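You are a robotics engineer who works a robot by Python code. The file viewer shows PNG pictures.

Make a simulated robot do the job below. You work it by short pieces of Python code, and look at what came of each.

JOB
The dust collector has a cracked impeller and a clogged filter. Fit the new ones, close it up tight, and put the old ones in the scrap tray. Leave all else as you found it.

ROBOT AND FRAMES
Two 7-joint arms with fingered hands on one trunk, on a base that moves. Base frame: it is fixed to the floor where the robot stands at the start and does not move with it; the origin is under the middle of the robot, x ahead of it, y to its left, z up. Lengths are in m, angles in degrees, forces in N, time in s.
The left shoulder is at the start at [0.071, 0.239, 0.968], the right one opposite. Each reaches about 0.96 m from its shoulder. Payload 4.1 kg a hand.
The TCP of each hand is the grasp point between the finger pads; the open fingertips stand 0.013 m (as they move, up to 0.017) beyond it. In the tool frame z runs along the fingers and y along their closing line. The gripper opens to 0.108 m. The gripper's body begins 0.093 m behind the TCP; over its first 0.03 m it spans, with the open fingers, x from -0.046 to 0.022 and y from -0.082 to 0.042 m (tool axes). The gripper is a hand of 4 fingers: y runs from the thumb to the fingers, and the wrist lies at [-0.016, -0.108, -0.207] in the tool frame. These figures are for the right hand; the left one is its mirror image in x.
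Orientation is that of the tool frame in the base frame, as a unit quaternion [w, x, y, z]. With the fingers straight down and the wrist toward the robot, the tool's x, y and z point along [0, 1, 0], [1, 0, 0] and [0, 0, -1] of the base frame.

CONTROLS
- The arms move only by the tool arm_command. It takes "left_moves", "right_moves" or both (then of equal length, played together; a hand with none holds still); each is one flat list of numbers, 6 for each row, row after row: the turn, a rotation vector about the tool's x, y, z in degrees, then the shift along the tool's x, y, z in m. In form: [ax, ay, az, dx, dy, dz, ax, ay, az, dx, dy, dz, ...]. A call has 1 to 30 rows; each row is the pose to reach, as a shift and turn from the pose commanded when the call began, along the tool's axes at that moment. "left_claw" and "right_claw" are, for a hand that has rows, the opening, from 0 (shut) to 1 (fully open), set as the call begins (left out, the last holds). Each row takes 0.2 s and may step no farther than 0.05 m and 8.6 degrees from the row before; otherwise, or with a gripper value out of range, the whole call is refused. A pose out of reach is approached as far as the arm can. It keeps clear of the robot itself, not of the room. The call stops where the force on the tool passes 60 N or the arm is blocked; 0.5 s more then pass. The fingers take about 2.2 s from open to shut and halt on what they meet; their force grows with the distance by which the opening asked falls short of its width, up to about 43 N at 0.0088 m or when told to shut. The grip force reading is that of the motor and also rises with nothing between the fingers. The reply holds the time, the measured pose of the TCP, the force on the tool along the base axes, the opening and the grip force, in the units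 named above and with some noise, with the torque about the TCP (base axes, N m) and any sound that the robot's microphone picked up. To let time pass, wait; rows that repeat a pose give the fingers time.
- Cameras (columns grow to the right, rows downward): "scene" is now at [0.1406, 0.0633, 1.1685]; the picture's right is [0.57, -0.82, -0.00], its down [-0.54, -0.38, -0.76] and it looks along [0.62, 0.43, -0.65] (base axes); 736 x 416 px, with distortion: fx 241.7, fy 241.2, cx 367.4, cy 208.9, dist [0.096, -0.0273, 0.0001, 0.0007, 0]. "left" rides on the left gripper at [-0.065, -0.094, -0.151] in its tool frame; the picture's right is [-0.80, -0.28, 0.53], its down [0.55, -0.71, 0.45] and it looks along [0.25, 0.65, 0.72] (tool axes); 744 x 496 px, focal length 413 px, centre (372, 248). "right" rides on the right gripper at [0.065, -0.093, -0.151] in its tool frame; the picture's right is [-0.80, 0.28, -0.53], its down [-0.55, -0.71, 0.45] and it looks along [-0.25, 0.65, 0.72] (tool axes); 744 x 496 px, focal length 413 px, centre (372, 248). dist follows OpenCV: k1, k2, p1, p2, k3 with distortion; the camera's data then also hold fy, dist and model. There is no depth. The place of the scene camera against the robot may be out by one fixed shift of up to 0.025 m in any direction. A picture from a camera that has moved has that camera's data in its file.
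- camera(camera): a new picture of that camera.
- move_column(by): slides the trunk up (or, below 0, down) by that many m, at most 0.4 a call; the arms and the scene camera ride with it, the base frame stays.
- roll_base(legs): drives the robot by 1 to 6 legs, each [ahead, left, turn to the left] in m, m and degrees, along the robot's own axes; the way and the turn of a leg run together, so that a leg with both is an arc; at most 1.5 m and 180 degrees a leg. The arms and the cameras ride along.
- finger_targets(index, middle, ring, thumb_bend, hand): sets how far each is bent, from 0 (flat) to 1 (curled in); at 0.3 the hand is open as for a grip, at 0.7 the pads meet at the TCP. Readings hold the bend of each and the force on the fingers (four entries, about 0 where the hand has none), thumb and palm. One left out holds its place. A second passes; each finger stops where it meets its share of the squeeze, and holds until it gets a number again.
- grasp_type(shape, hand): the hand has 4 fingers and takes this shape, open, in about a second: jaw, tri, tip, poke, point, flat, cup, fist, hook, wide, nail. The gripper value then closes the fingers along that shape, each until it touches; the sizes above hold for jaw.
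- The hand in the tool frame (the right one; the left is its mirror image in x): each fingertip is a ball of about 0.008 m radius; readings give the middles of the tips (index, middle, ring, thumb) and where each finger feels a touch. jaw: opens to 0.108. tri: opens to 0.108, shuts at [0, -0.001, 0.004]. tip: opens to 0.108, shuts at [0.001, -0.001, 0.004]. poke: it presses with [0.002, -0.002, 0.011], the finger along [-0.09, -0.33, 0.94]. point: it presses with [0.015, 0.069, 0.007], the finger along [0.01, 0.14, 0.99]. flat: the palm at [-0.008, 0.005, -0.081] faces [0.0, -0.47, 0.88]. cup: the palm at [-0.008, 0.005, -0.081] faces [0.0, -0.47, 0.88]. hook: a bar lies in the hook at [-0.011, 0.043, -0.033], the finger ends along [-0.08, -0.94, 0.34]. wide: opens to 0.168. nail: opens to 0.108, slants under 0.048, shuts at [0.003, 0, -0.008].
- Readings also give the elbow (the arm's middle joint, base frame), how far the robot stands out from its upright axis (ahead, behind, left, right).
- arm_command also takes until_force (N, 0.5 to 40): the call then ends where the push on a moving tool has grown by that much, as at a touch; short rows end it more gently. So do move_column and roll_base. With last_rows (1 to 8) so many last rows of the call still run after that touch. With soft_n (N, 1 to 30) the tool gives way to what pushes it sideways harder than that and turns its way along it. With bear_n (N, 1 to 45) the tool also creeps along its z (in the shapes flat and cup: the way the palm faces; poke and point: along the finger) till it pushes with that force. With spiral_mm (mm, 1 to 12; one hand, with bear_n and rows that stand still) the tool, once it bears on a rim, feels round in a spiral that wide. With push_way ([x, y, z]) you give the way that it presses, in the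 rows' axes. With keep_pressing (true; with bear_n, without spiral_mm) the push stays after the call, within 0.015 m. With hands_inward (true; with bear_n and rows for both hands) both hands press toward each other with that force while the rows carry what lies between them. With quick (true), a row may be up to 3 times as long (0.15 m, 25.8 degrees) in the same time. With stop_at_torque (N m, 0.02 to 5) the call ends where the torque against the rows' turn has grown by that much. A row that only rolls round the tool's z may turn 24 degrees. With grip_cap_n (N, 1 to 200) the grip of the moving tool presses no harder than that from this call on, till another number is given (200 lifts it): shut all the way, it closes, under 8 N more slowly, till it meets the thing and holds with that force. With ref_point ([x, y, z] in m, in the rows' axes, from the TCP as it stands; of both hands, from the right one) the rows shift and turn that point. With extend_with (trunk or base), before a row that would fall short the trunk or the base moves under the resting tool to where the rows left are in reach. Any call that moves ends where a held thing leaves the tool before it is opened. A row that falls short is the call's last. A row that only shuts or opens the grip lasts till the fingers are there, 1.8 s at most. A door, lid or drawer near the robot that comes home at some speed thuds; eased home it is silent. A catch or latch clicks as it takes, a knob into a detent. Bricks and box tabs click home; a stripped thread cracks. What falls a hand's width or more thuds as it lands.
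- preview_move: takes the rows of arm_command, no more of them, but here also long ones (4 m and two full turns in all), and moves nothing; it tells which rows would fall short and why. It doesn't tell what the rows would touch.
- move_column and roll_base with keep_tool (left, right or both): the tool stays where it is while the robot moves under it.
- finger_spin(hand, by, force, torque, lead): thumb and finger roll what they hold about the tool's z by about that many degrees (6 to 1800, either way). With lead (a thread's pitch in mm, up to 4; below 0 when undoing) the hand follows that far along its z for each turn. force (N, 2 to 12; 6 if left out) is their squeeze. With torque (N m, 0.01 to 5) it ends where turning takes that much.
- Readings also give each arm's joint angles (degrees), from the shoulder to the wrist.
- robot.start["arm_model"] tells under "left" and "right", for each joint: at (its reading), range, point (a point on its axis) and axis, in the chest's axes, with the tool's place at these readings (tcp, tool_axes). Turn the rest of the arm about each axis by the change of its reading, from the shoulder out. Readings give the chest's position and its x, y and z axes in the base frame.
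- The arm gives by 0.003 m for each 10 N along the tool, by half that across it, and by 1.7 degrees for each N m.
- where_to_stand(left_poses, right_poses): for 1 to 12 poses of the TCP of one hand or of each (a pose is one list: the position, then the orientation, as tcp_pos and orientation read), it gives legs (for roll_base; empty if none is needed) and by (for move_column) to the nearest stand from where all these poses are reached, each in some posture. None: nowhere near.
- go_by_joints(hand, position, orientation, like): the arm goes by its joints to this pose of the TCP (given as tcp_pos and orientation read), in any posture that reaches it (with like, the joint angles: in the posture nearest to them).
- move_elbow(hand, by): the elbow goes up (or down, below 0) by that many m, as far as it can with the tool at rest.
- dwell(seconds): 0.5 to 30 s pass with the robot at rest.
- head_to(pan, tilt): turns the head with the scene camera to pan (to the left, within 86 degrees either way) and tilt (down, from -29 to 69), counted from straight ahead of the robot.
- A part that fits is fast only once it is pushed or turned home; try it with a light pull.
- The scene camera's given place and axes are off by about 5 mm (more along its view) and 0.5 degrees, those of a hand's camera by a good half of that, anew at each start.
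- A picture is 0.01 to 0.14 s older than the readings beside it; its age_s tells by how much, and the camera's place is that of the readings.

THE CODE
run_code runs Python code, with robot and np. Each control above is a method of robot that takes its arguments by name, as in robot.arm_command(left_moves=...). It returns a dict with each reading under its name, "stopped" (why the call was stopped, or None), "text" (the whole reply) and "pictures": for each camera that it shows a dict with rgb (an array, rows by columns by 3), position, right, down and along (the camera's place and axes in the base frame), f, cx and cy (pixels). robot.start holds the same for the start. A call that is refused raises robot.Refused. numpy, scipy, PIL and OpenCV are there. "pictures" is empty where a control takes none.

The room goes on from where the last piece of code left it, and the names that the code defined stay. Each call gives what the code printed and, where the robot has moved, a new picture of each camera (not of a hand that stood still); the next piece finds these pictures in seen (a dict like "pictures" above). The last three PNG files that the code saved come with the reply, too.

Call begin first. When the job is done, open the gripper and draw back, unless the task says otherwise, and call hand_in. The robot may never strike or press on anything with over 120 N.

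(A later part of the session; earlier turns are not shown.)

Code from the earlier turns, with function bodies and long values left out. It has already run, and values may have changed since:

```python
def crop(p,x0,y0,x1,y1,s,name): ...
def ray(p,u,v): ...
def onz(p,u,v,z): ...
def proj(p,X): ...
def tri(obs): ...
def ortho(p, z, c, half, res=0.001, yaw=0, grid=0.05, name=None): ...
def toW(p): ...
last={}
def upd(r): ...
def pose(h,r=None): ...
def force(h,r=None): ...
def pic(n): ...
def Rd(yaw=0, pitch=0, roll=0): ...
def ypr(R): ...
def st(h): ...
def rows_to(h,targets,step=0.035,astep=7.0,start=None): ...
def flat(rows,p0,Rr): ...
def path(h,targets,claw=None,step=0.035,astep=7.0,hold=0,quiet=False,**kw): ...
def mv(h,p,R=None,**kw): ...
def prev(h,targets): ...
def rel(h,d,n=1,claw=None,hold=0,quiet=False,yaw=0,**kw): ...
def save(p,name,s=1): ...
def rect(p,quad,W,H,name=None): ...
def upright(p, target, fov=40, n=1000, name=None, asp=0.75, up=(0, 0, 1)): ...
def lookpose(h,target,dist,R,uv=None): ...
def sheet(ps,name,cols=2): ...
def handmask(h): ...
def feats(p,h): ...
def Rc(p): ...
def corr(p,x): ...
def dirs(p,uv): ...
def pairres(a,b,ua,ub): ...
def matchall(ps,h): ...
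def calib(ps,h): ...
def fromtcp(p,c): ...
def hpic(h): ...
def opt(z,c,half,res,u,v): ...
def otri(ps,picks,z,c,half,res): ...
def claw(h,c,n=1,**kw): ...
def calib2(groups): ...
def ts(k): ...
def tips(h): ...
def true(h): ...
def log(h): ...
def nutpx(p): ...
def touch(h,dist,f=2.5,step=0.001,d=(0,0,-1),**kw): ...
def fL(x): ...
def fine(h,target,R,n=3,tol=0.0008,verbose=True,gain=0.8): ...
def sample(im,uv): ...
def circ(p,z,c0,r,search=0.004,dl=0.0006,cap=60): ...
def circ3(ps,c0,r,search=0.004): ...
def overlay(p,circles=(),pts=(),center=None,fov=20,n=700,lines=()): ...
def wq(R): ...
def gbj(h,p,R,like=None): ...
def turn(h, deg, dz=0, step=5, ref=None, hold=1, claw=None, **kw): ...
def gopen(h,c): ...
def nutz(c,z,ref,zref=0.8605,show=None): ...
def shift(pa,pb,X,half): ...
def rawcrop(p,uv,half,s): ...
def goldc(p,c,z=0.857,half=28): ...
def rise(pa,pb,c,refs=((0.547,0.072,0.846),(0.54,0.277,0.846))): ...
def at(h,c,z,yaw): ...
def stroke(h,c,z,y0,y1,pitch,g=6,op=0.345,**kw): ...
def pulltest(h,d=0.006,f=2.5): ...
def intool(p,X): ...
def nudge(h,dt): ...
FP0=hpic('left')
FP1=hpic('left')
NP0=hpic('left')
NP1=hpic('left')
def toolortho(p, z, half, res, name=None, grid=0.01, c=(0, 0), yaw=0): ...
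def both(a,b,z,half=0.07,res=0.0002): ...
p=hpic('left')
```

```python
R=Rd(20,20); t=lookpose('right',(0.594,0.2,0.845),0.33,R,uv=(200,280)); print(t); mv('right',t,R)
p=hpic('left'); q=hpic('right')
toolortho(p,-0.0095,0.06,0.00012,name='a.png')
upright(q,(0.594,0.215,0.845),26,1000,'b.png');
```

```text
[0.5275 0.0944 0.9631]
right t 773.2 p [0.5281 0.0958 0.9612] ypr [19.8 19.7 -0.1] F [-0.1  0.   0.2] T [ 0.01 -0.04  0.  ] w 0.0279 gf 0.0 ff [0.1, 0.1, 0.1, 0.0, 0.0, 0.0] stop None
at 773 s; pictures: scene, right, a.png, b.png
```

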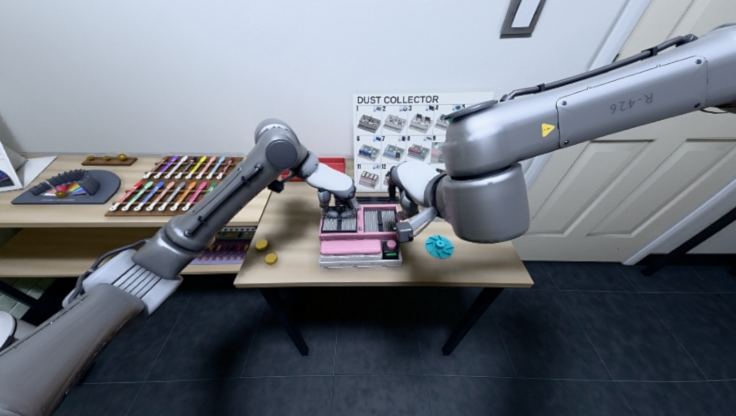

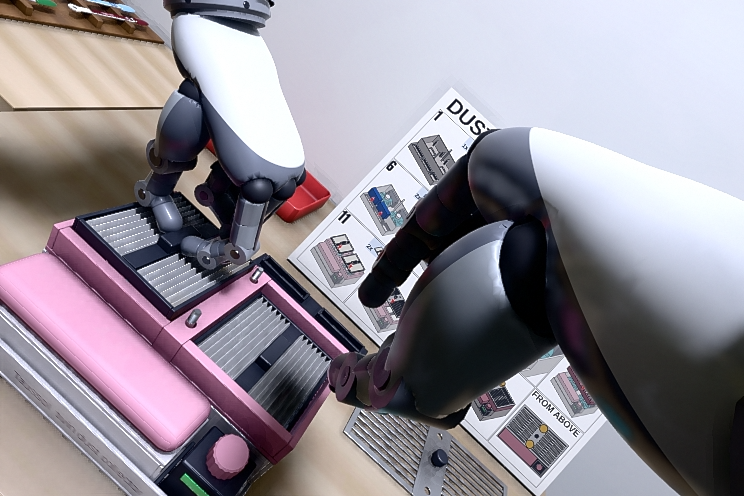

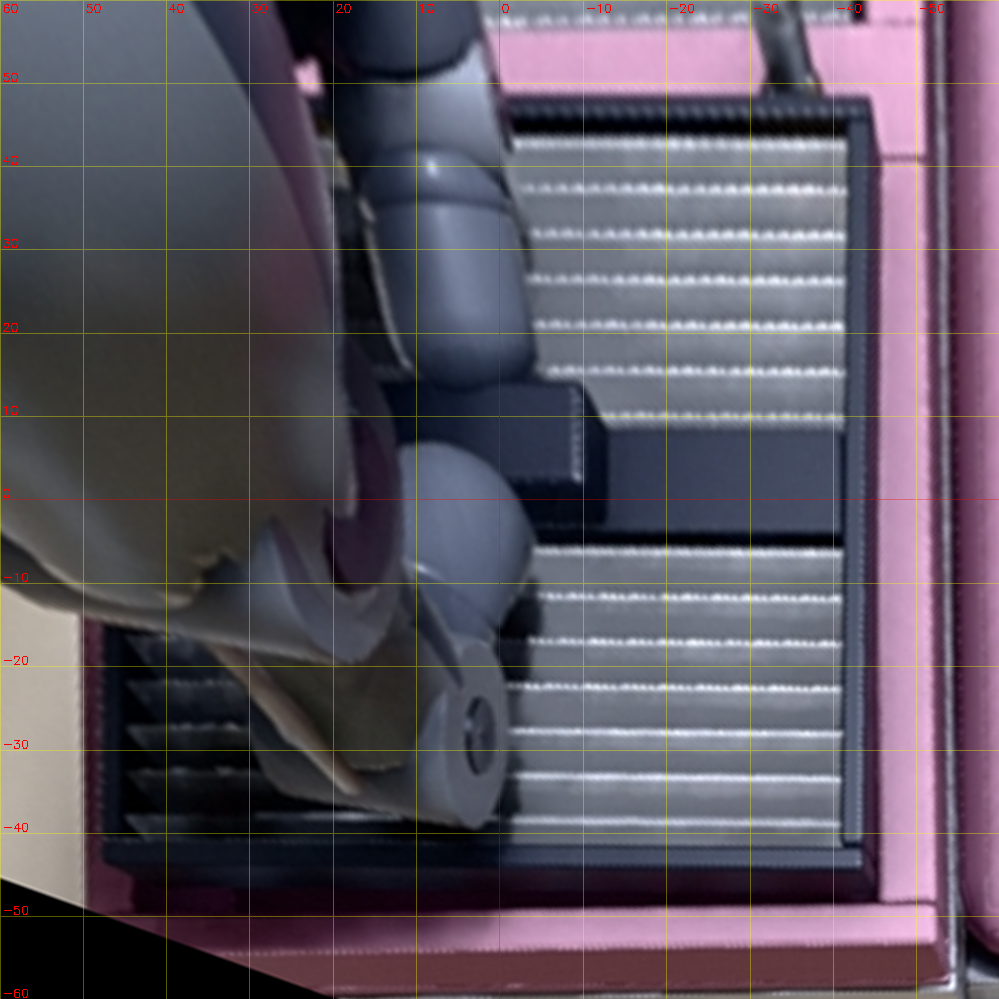

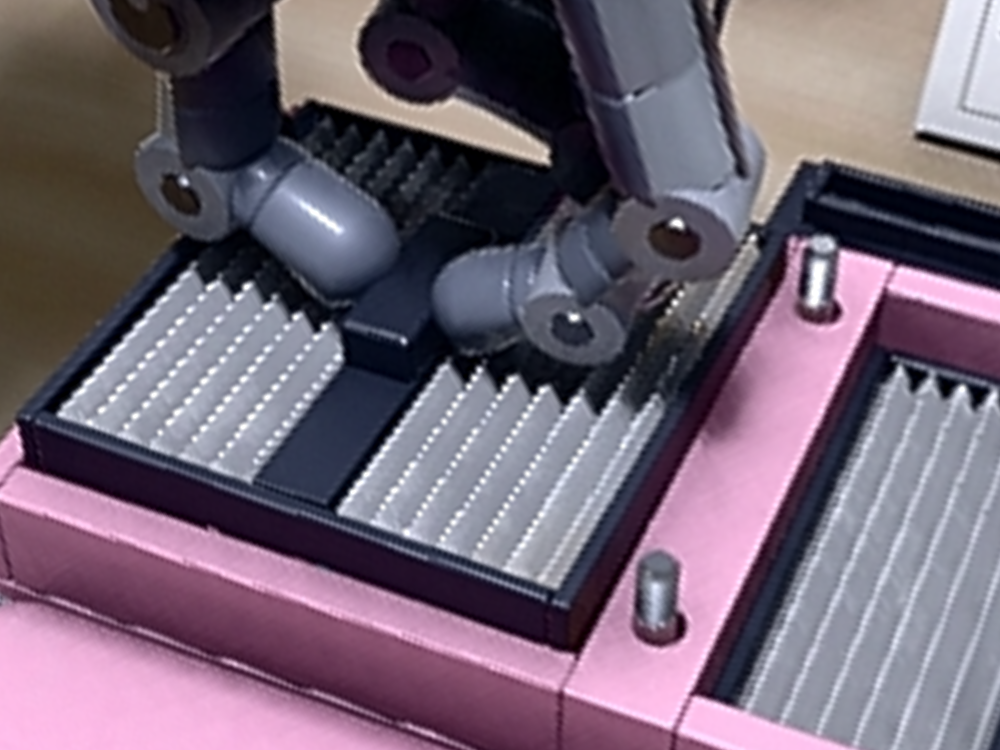

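```python
rel('left',(0.0002,0.0016,0.002),n=1,hold=2)
r=rel('left',(0,0,-0.026),n=26,until_force=2.5)
p=hpic('left'); print(p['ttrue']); q=hpic('right')
upright(q,(0.594,0.215,0.845),26,1000,'b.png');
```

```text
left t 774.4 p [0.5944 0.2281 0.8561] ypr [-88.4   0.    0.2] F [ 0.9 -0.   0.1] T [ 0.01 -0.    0.02] w 0.0084 gf 6.6 ff [6.1, 0.0, 0.0, 0.0, 5.7, 0.0] stop None
left t 780.0 p [0.594  0.2268 0.8336] ypr [-88.4  -0.1   0.1] F [ 0.7  0.3 -0.2] T [-0.02  0.01  0.  ] w 0.0089 gf 7.6 ff [6.1, 0.1, 0.0, 0.1, 6.2, 0.1] stop stopped in row 25 (left hand): the force on the tool changed by as much as was asked; the commanded pose now lies on the row's line, as far along as the tool got
[0.5941 0.2268 0.8344]
at 780 s; pictures: scene, left, b.png
```

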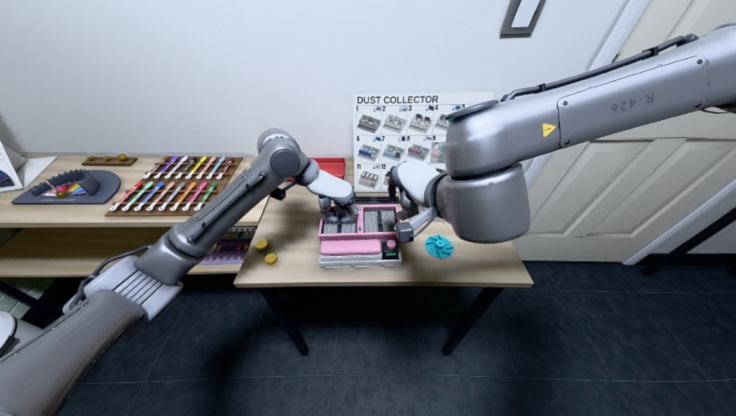

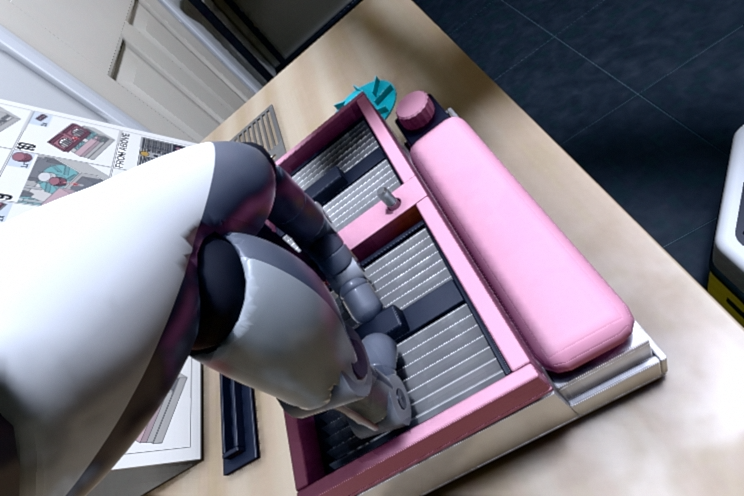

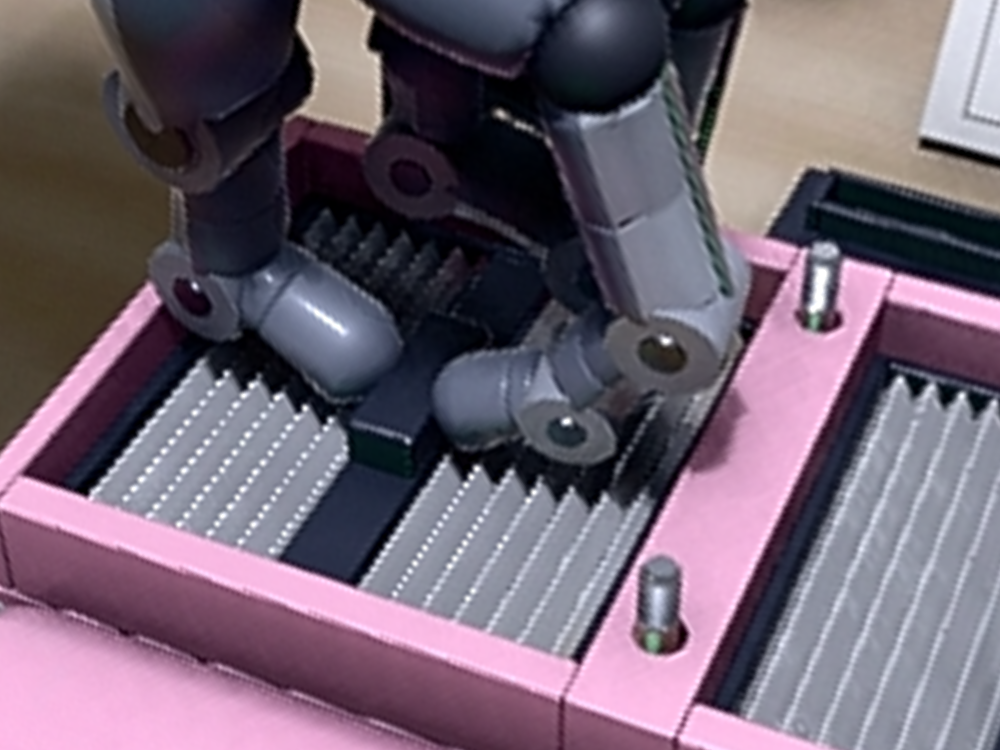

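```python
claw('left',0.17,grip_cap_n=200); 
rel('left',(0,0,0.05),n=8)
mv('right',(0.56,-0.08,0.96),Rd(38,20))
mv('left',(0.596,0.20,0.93),Rd(2))
upd(robot.grasp_type(shape='wide',hand='left'))
ims=[]
for c in (1,0.8,0.72,0.62):
    claw('left',c); claw('left',c); print(c,last['left_grip_width'],last['left_fingertips'],last['left_bend'])
    if c in (0.72,0.62): ims.append(upright(hpic('right'),(0.596,0.2,0.93),40,700))
upd(robot.grasp_type(shape='jaw',hand='left'))
for c in (1,0.93):
    claw('left',c); claw('left',c); print(c,last['left_grip_width'],last['left_fingertips'],last['left_bend'])
    ims.append(upright(hpic('right'),(0.596,0.2,0.93),40,700))
sheet(ims,'a.png')
```

```text
left t 783.4 p [0.5951 0.2284 0.8839] ypr [-88.4   0.    0.2] F [ 0.6  0.7 -0.2] T [-0.01 -0.01  0.  ] w 0.021 gf 0.0 ff [0.0, 0.1, 0.0, 0.0, 0.1, 0.0] stop None
right t 785.7 p [ 0.5612 -0.0781  0.9597] ypr [37.9 19.9  0.3] F [ 0.2 -0.1 -0.4] T [-0.01 -0.03 -0.01] w 0.0279 gf 0.1 ff [0.1, 0.0, 0.1, 0.0, 0.0, 0.0] stop None
left t 788.9 p [0.596  0.2    0.9287] ypr [ 2.  -0.2  0. ] F [ 0.3  0.2 -0.1] T [-0.02 -0.04 -0.02] w 0.021 gf 0.1 ff [0.0, 0.0, 0.0, 0.0, 0.1, 0.0] stop None
1 0.1683 [[-0.009, 0.0913, -0.0189], [0.0102, 0.0913, -0.0191], [0.0277, 0.0921, -0.0222], [0.0113, -0.0898, -0.0164]] [0.12, 0.14, 0.11, 0.0]
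0.8 0.1348 [[-0.0089, 0.0747, -0.0036], [0.0103, 0.0755, -0.0038], [0.028, 0.075, -0.0078], [0.0095, -0.0751, -0.0044]] [0.24, 0.23, 0.22, 0.0]
0.72 0.1199 [[-0.0077, 0.068, -0.0002], [0.01, 0.0687, 0.0002], [0.0267, 0.0691, -0.0031], [0.0081, -0.0677, -0.0018]] [0.27, 0.27, 0.26, 0.37]
0.62 0.1049 [[-0.0078, 0.0547, 0.0062], [0.0106, 0.0599, 0.0045], [0.0267, 0.0607, 0.0003], [0.0076, -0.0597, 0.0012]] [0.33, 0.31, 0.31, 0.3]
1 0.1055 [[-0.0092, 0.0555, 0.0048], [0.0106, 0.0626, 0.0043], [0.0272, 0.0618, 0.0002], [0.0074, -0.061, 0.0016]] [0.32, 0.3, 0.3, 0.31]
0.93 0.1029 [[-0.0078, 0.0522, 0.0062], [0.0097, 0.058, 0.0051], [0.0271, 0.059, 0.0002], [0.0073, -0.059, 0.0031]] [0.34, 0.33, 0.33, 0.33]
at 799 s; pictures: scene, right, left, a.png
```

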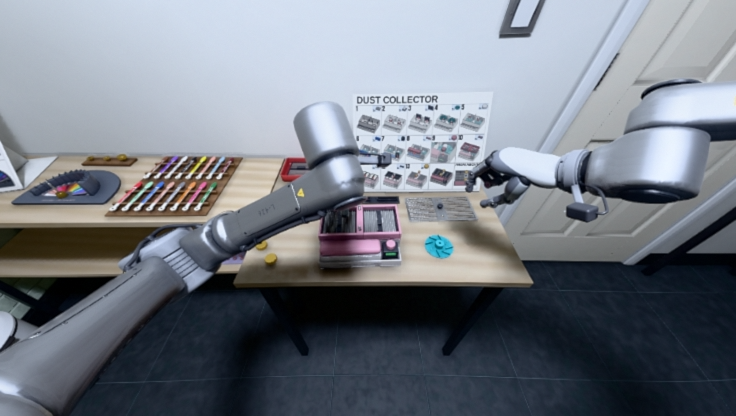

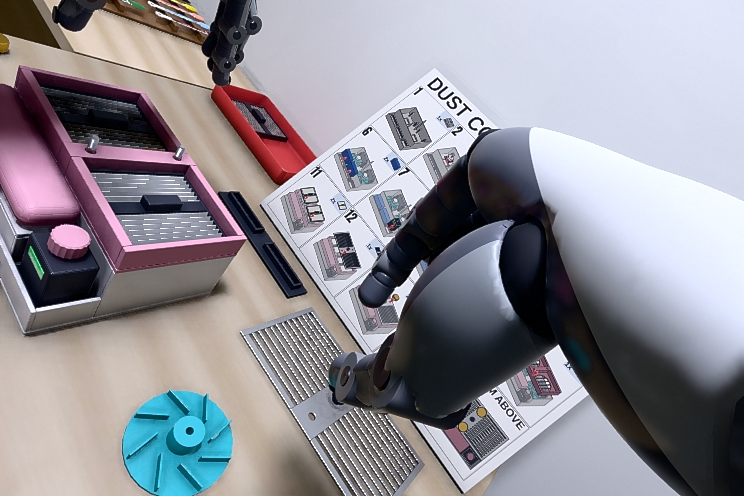

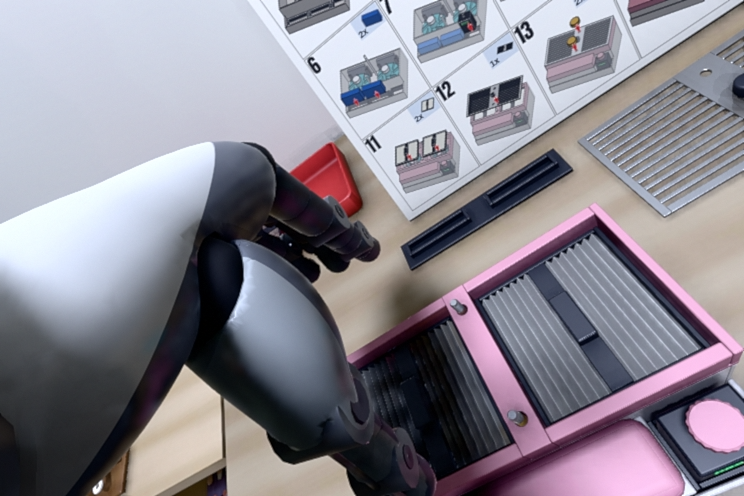

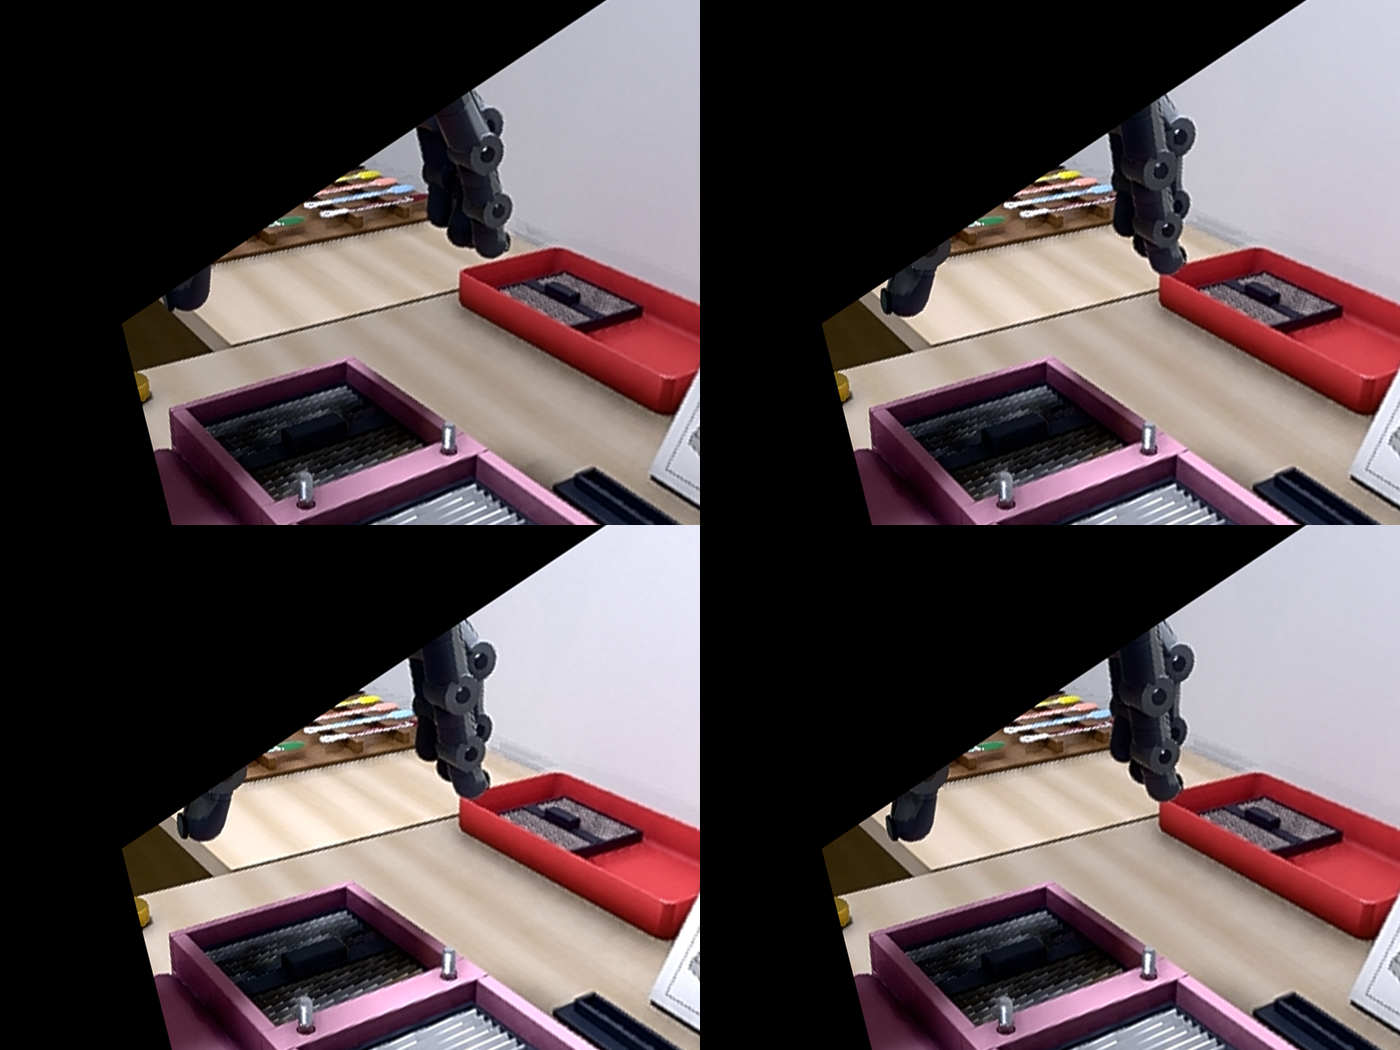

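```python
upd(robot.grasp_type(shape='wide',hand='left')); claw('left',0.72); claw('left',0.72); print(last['left_fingertips'])
DC=np.array([0.5958,0.1752]); DY=2.2
def deckpose(c,z,yaw):
    R=Rd(yaw); return np.r_[c[:2],z]-R@np.array([0.008,0,0]),R
R=Rd(40,20); t=lookpose('right',(0.596,0.175,0.86),0.38,R,uv=(190,250)); print(t); mv('right',t,R)
mv('left',*deckpose(DC,0.88,DY))
p=fine('left',*deckpose(DC,0.860,DY),n=3)
toolortho(p,0.843-p['ttrue'][2],(0.08,0.12),0.00022,name='a.png')
touch('left',0.0235,2.5)
p=hpic('left'); q=hpic('right'); print(p['ttrue'])
upright(q,(0.596,0.175,0.85),35,1000,'b.png');
```

```text
[[-0.0083, 0.068, 0.0], [0.01, 0.0678, -0.0004], [0.0277, 0.0678, -0.0031], [0.0074, -0.0685, -0.002]]
[0.5484 0.0059 0.9993]
right t 803.2 p [0.5485 0.0066 0.9998] ypr [40.2 20.   0. ] F [-0.  -0.3  0.5] T [ 0.01 -0.   -0.04] w 0.0279 gf 0.0 ff [0.0, 0.0, 0.0, 0.0, 0.1, 0.1] stop None
left t 804.2 p [0.5958 0.1678 0.8798] ypr [ 2.5  0.2 -0.1] F [ 0.2 -0.2  0.7] T [-0.04  0.03  0.  ] w 0.1211 gf 0.1 ff [0.0, 0.0, 0.0, 0.0, 0.1, 0.1] stop None
left true [0.5963 0.1672 0.8605] err mm [-0.2 -0.  -0.5] ypr [2.  0.1 0. ] F [-0.1 -0.4  0.6] it 3
left t 811.2 p [0.5974 0.1675 0.8356] ypr [ 2.  -0.1  0.1] F [-1.2  0.1 -0.1] T [ 0.   -0.02 -0.03] w 0.1211 gf 0.0 ff [0.1, 0.0, 0.0, 0.1, 0.0, 0.1] stop None
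[0.596  0.1667 0.8372]
at 811 s; pictures: scene, right, left, a.png, b.png
```

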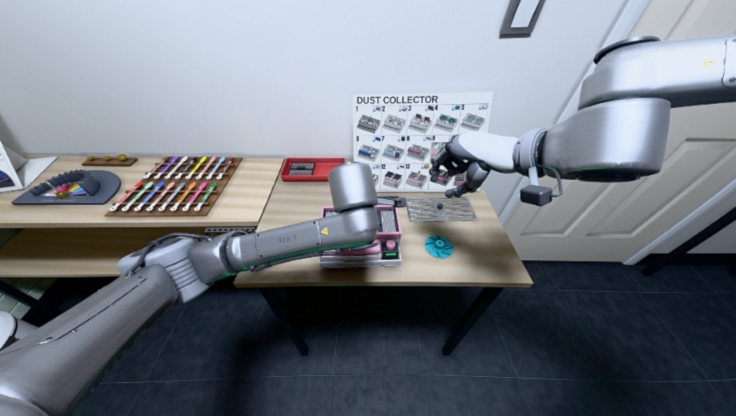

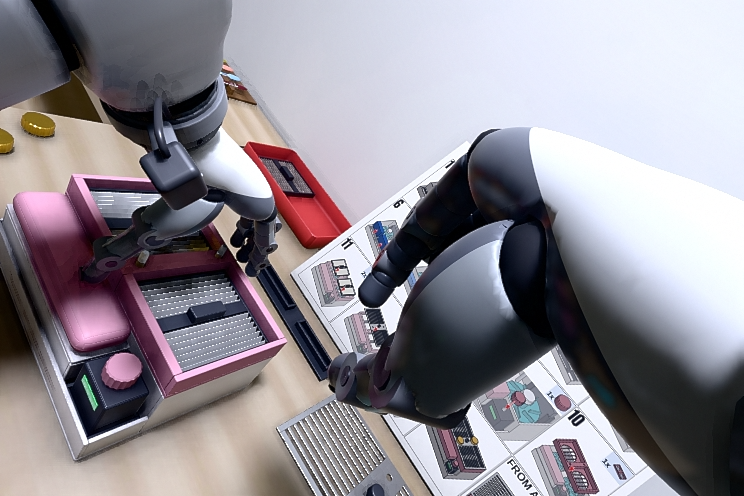

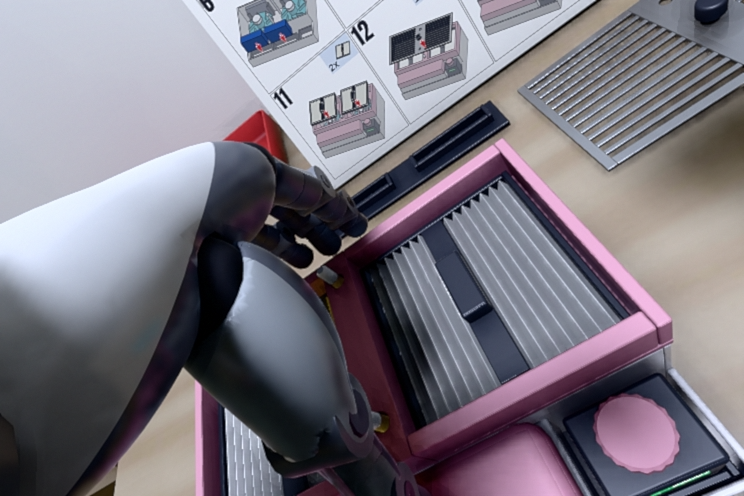

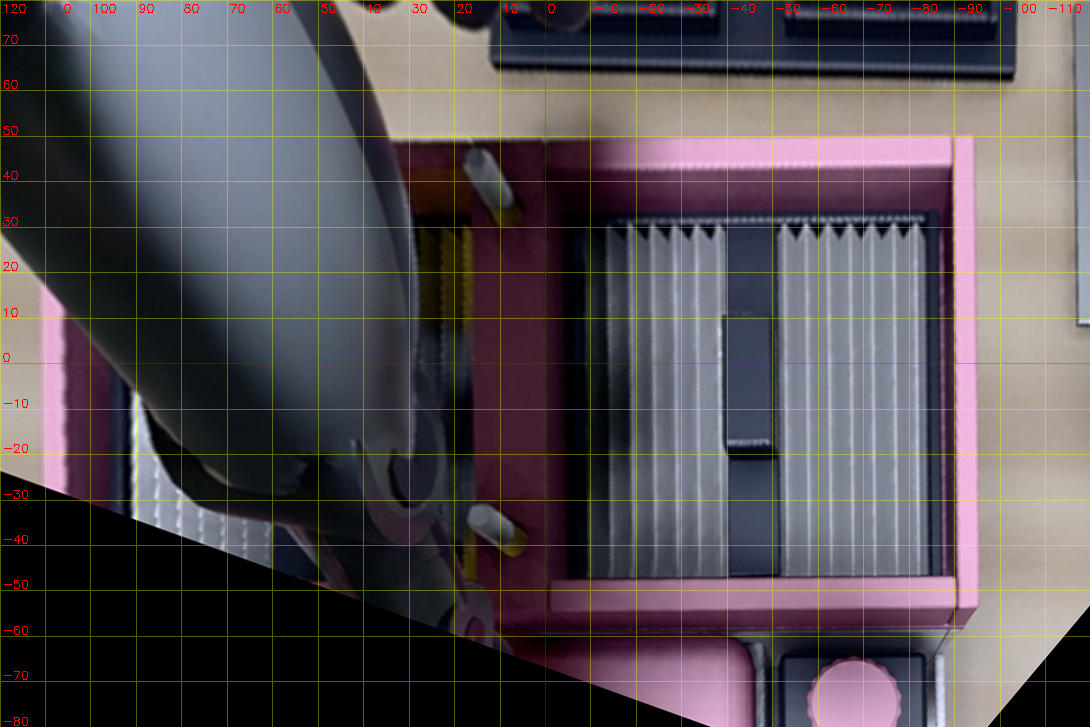

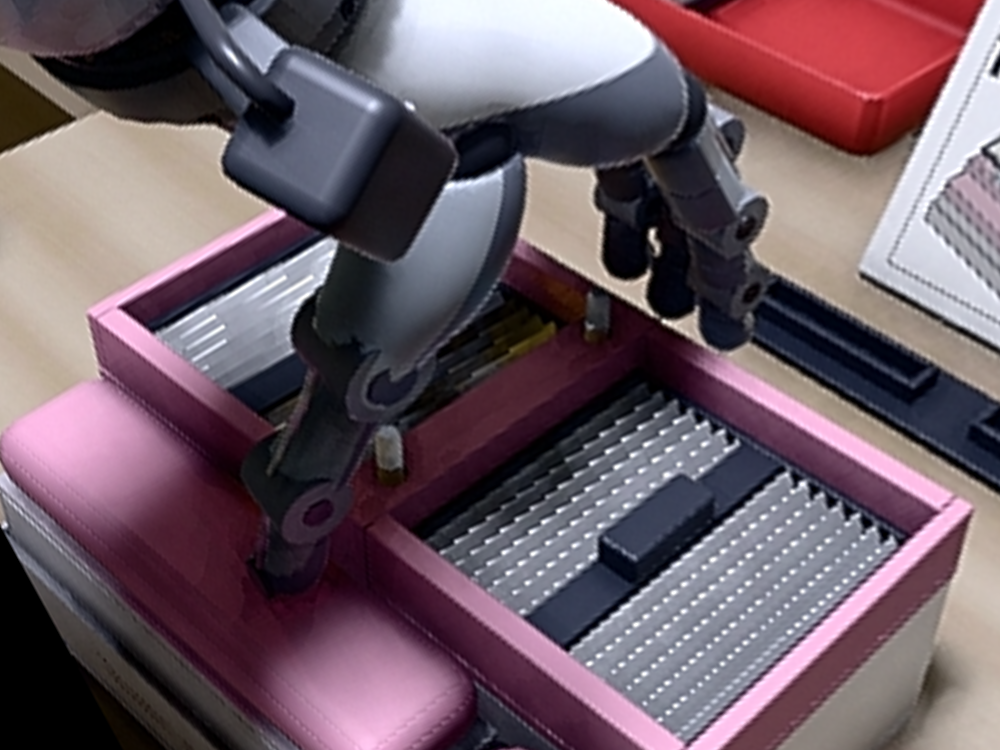

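```python
rel('left',(-0.0007,0,-0.002),n=3,until_force=2.5)
claw('left',0.45,grip_cap_n=14); st('left'); claw('left',0.45,n=3); st('left')
print(last.get('left_touch'),last['left_fingertips'])
DP0=hpic('left'); q=hpic('right'); print(DP0['ttrue'],ypr(DP0['Rtrue']))
upright(q,(0.596,0.175,0.85),35,1000,'b.png');
```

```text
left t 812.1 p [0.5965 0.1664 0.8352] ypr [ 2.  -0.1  0.1] F [-0.1  0.7  2. ] T [ 0.04  0.09 -0.01] w 0.1215 gf 0.2 ff [0.1, 0.0, 0.0, 0.1, 1.2, 0.0] stop None
left t 813.6 p [0.5977 0.166  0.8381] ypr [ 2.  -0.4 -0.1] F [4.8 0.1 4.8] T [-0.02  0.39  0.  ] w 0.0966 gf 14.2 ff [8.3, 4.3, 1.6, 0.1, 13.3, 0.0] stop None
left t 814.7 p [0.5981 0.1659 0.8379] ypr [ 2.  -0.5 -0.1] F [3.3 0.2 6.5] T [ 0.02  0.4  -0.02] w 0.0969 gf 14.4 ff [7.8, 3.9, 2.1, 0.0, 14.9, 0.1] stop None
[[-0.0087, 0.0501, -0.0037], [0.01, 0.0498, 0.0046], [0.0282, 0.0495, -0.0008], [0.0058, -0.0572, -0.0015]] [[-0.0087, 0.0557, 0.0043], [0.0095, 0.0563, 0.0049], [0.0275, 0.056, -0.0002], [0.007, -0.0602, 0.0009]]
[0.5975 0.1679 0.8368] [ 2.0494 -0.4935 -0.0897]
at 815 s; pictures: scene, left, b.png
```

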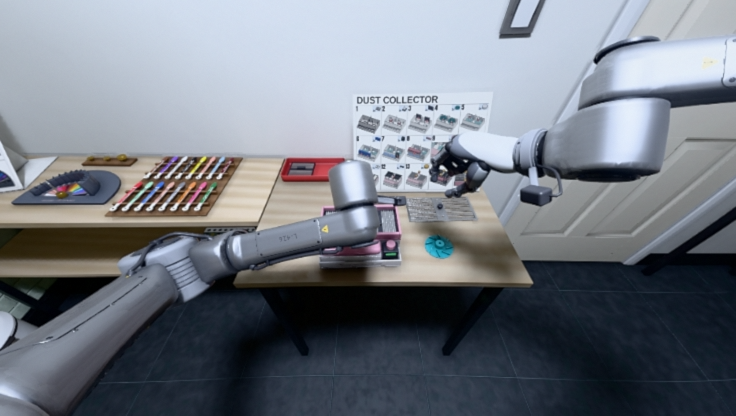

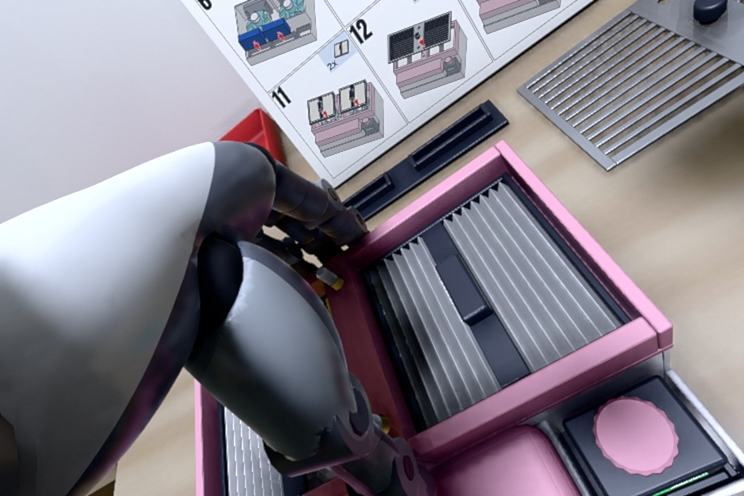

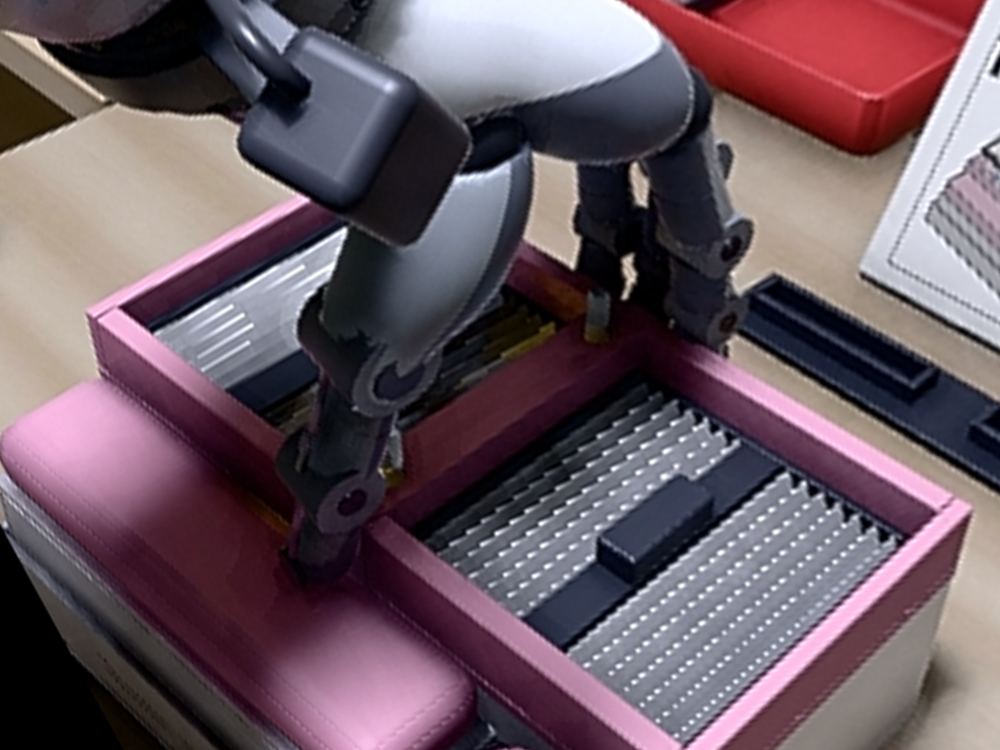

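```python
for d in (0.005,0.008):
    r=rel('left',(0,0,d),n=6,hold=2); print(last.get('left_touch'))
    if abs(force('left')[2])>6: break
DP1=hpic('left'); q=hpic('right'); print(DP1['ttrue'])
upright(q,(0.596,0.175,0.85),35,1000,'b.png');
```

```text
left t 816.8 p [0.5981 0.1677 0.8392] ypr [ 2.   0.1 -0.1] F [ 1.  -0.2 -1.4] T [0.   0.   0.04] w 0.0962 gf 14.4 ff [8.1, 4.0, 2.3, 0.0, 13.7, 0.0] stop None
[[-0.0096, 0.0507, -0.0043], [0.0098, 0.0505, 0.0041], [0.0285, 0.0507, 0.0015], [0.0069, -0.0537, -0.0036]]
left t 818.9 p [0.5973 0.1679 0.8466] ypr [ 2.   0.1 -0.1] F [ 3.7 -0.5 -2. ] T [0.01 0.01 0.01] w 0.0966 gf 13.6 ff [8.5, 4.8, 2.3, 0.0, 11.6, 0.1] stop None
[[-0.0083, 0.0497, -0.0032], [0.0099, 0.0512, 0.0059], [0.0271, 0.051, 0.0008], [0.0059, -0.0539, -0.0045]]
[0.5968 0.1668 0.8466]
at 819 s; pictures: scene, left, b.png
```

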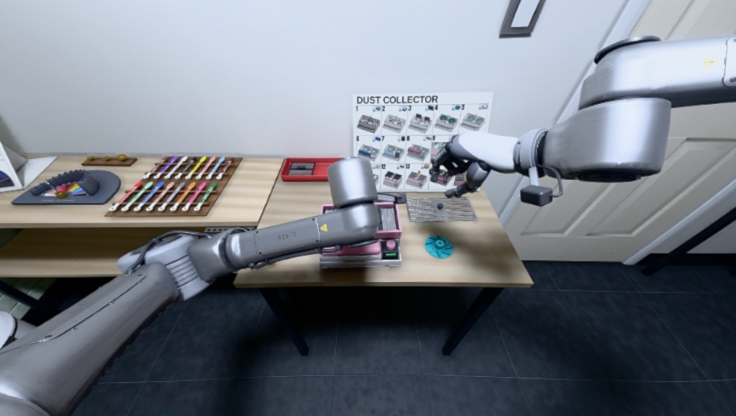

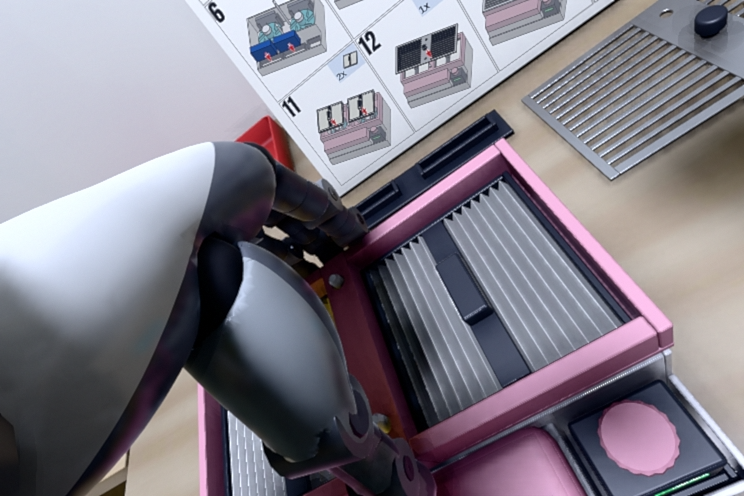

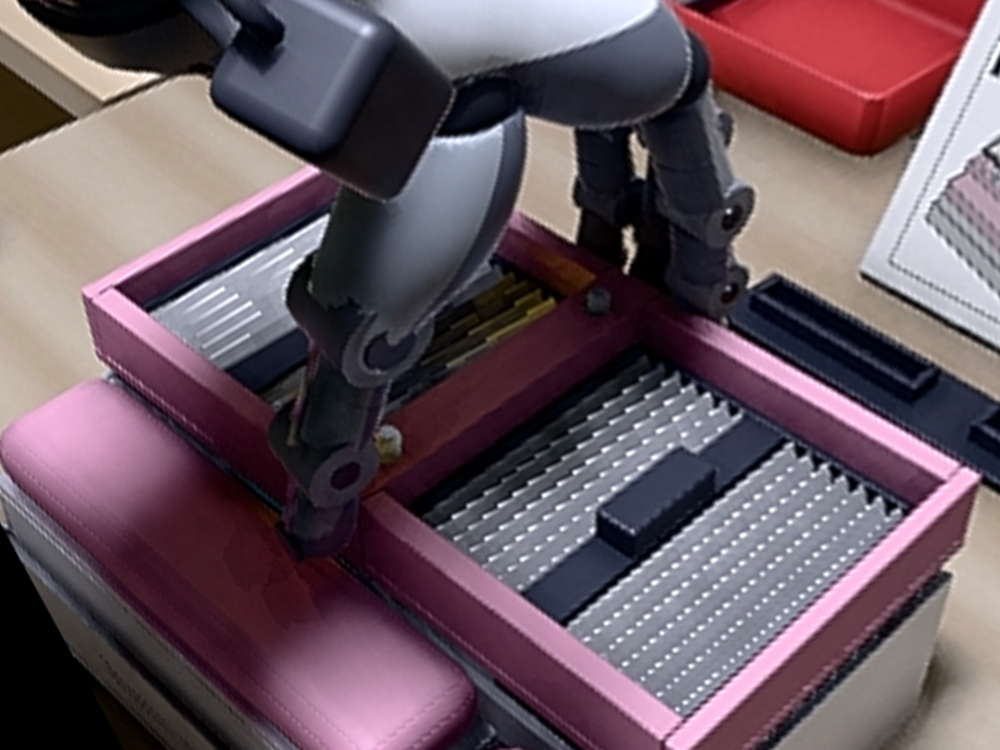

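```python
rel('left',(0.0009,0,0.002),n=2,hold=1)
rel('left',(0,0,0.012),n=8,hold=2)
DP2=hpic('left'); DQ2=hpic('right'); print(DP2['ttrue'])
rel('left',(0,0,0.012),n=8,hold=2)
DP3=hpic('left'); DQ3=hpic('right'); print(DP3['ttrue'])
rel('left',(0,0,0.02),n=6,hold=2)
DP4=hpic('left'); DQ4=hpic('right'); print(DP4['ttrue'],last.get('left_touch'))
sheet([upright(q,(0.596,0.175,0.85),35,700) for q in (DQ2,DQ3,DQ4)],'b.png');
```

```text
left t 820.0 p [0.5977 0.167  0.8493] ypr [ 2.   0.1 -0.1] F [ 2.1 -0.3 -2. ] T [-0.   -0.05  0.04] w 0.0965 gf 14.3 ff [7.8, 4.3, 2.3, 0.0, 13.1, 0.1] stop None
left t 822.5 p [0.5984 0.1677 0.8614] ypr [ 2.   0.1 -0.1] F [ 0.2  0.  -1.4] T [ 0.04 -0.04 -0.01] w 0.097 gf 14.2 ff [7.6, 3.9, 2.3, 0.1, 13.8, 0.0] stop None
[0.5972 0.167  0.8605]
left t 825.0 p [0.5976 0.1679 0.8734] ypr [ 2.   0.1 -0.1] F [ 0.1 -0.5 -1.7] T [-0.01  0.    0.  ] w 0.0969 gf 14.3 ff [7.5, 4.2, 2.3, 0.0, 13.9, 0.0] stop None
[0.5973 0.1675 0.8735]
left t 827.1 p [0.5976 0.1677 0.8937] ypr [ 2.   0.1 -0.1] F [-0.7  0.5 -1.6] T [-0.02 -0.01  0.  ] w 0.0969 gf 13.8 ff [7.4, 4.0, 1.8, 0.0, 13.3, 0.1] stop None
[0.5974 0.1657 0.893 ] [[-0.0084, 0.0496, -0.0047], [0.0101, 0.0504, 0.0035], [0.0284, 0.05, 0.0008], [0.0072, -0.0542, -0.0054]]
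at 827 s; pictures: scene, left, b.png
```

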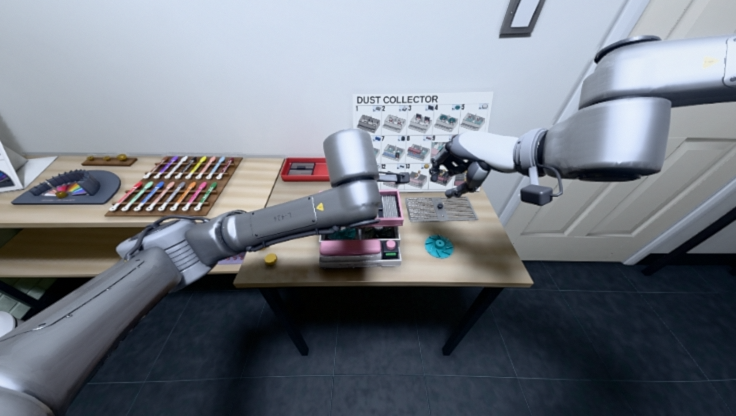

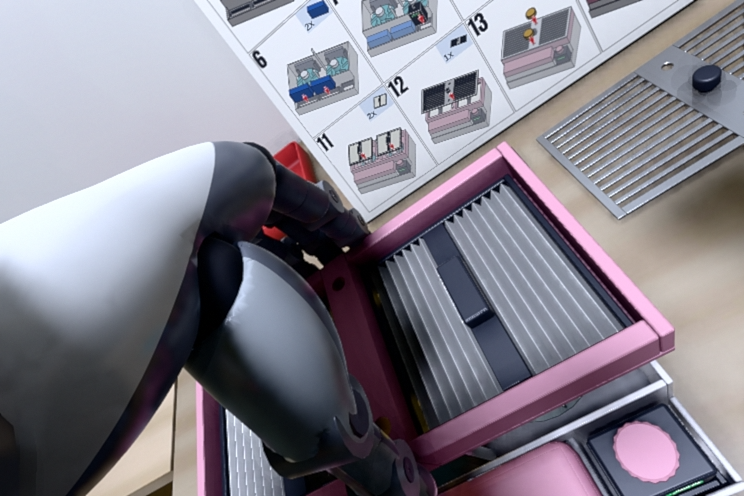

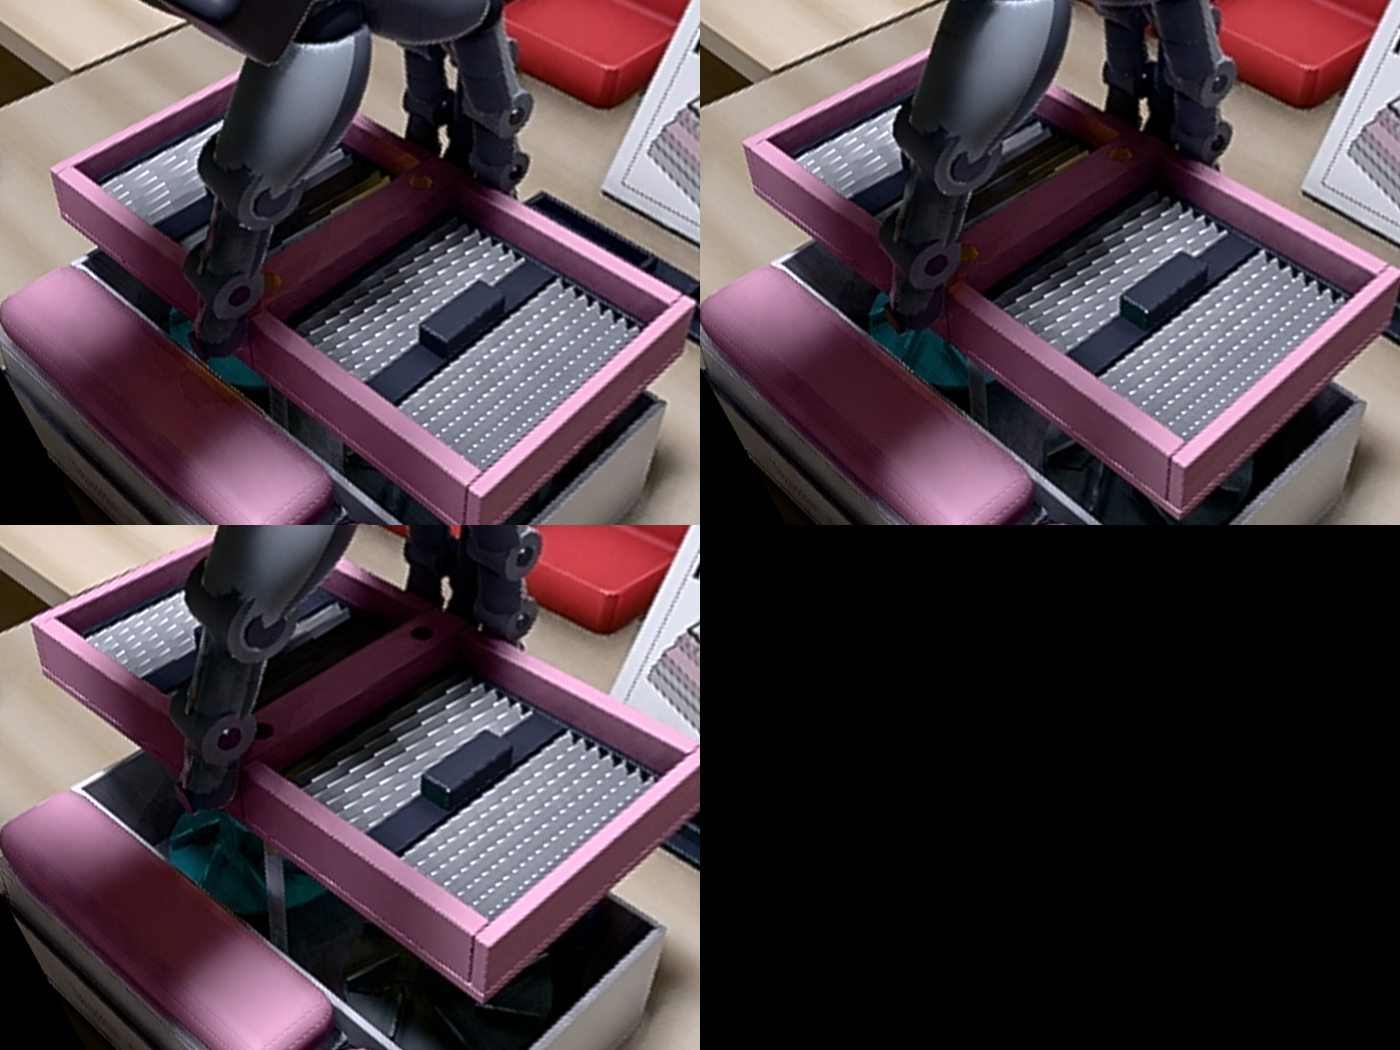

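```python
path('left',[((0.62,0.345,0.895),Rd(2)),((0.742,0.345,0.87),Rd(2)),((0.742,0.345,0.795),Rd(2))],step=0.012,hold=2)
touch('left',0.026,3.0)
p=hpic('left'); print(p['ttrue']); DP5=p
if p['ttrue'][2]<0.781:
    claw('left',0.72,grip_cap_n=200); claw('left',0.72); st('left'); DP6=hpic('left')
    rel('left',(0,0,0.05),n=8); DP7=hpic('left')
    mv('left',(0.66,0.40,0.97),Rd(-30))
W3=[]
for y,pt,d in [(25,0,0.27),(20,-22,0.25),(-35,-12,0.26)]:
    R=Rd(y,pt); t=lookpose('right',(0.595,0.15,0.82),d,R,uv=(180,280))
    mv('right',t,R,hold=3,claw=1); W3.append(hpic('right'))
sheet(W3,'b.png')
```

```text
left t 835.1 p [0.7427 0.3439 0.795 ] ypr [2.  0.2 0.4] F [-0.5  0.2 -1. ] T [-0.01 -0.01 -0.03] w 0.0971 gf 14.0 ff [6.9, 4.0, 1.8, 0.0, 12.6, 0.0] stop None
left t 839.6 p [0.742  0.3438 0.7813] ypr [ 2.  -0.1  0.5] F [ 0.6 -0.6  0.5] T [0.03 0.11 0.02] w 0.098 gf 13.9 ff [6.2, 3.5, 1.2, 0.0, 10.5, 0.0] stop stopped in row 20 (left hand): the force on the tool changed by as much as was asked; the commanded pose now lies on the row's line, as far along as the tool got
[0.7434 0.3436 0.7806]
left t 841.4 p [0.7422 0.3442 0.7811] ypr [2.  0.2 0.5] F [-0.6 -0.5 -0.3] T [ 0.   -0.02 -0.03] w 0.1204 gf 0.0 ff [0.1, 0.0, 0.1, 0.0, 0.0, 0.1] stop None
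left t 843.3 p [0.7429 0.3431 0.8291] ypr [2.  0.3 0.4] F [ 0.4 -0.4  0.3] T [-0.02 -0.01 -0.01] w 0.1204 gf 0.0 ff [0.1, 0.1, 0.0, 0.1, 0.1, 0.0] stop None
left t 845.0 p [0.6605 0.4024 0.9696] ypr [-29.9  -0.    0. ] F [-0.3 -1.2  0.6] T [-0.01  0.01  0.01] w 0.1204 gf 0.1 ff [0.0, 0.1, 0.0, 0.1, 0.0, 0.0] stop None
right t 847.5 p [0.6109 0.0642 0.9124] ypr [24.9 -0.1 -0. ] F [ 0.4 -0.1  0.2] T [ 0.01 -0.03  0.01] w 0.1039 gf 0.1 ff [0.0, 0.0, 0.0, 0.0, 0.0, 0.0] stop None
right t 849.2 p [0.6392 0.0799 0.8944] ypr [ 20.2 -22.1  -0. ] F [ 0.1  0.7 -0.1] T [-0.01  0.03 -0.02] w 0.1039 gf 0.0 ff [0.0, 0.1, 0.1, 0.1, 0.0, 0.0] stop None
right t 851.6 p [0.5483 0.082  0.9065] ypr [-35.3 -11.7   0. ] F [-1.6 -0.3  0.5] T [ 0.01  0.02 -0.03] w 0.1039 gf 0.0 ff [0.0, 0.1, 0.0, 0.0, 0.0, 0.0] stop None
at 852 s; pictures: scene, right, left, b.png
```

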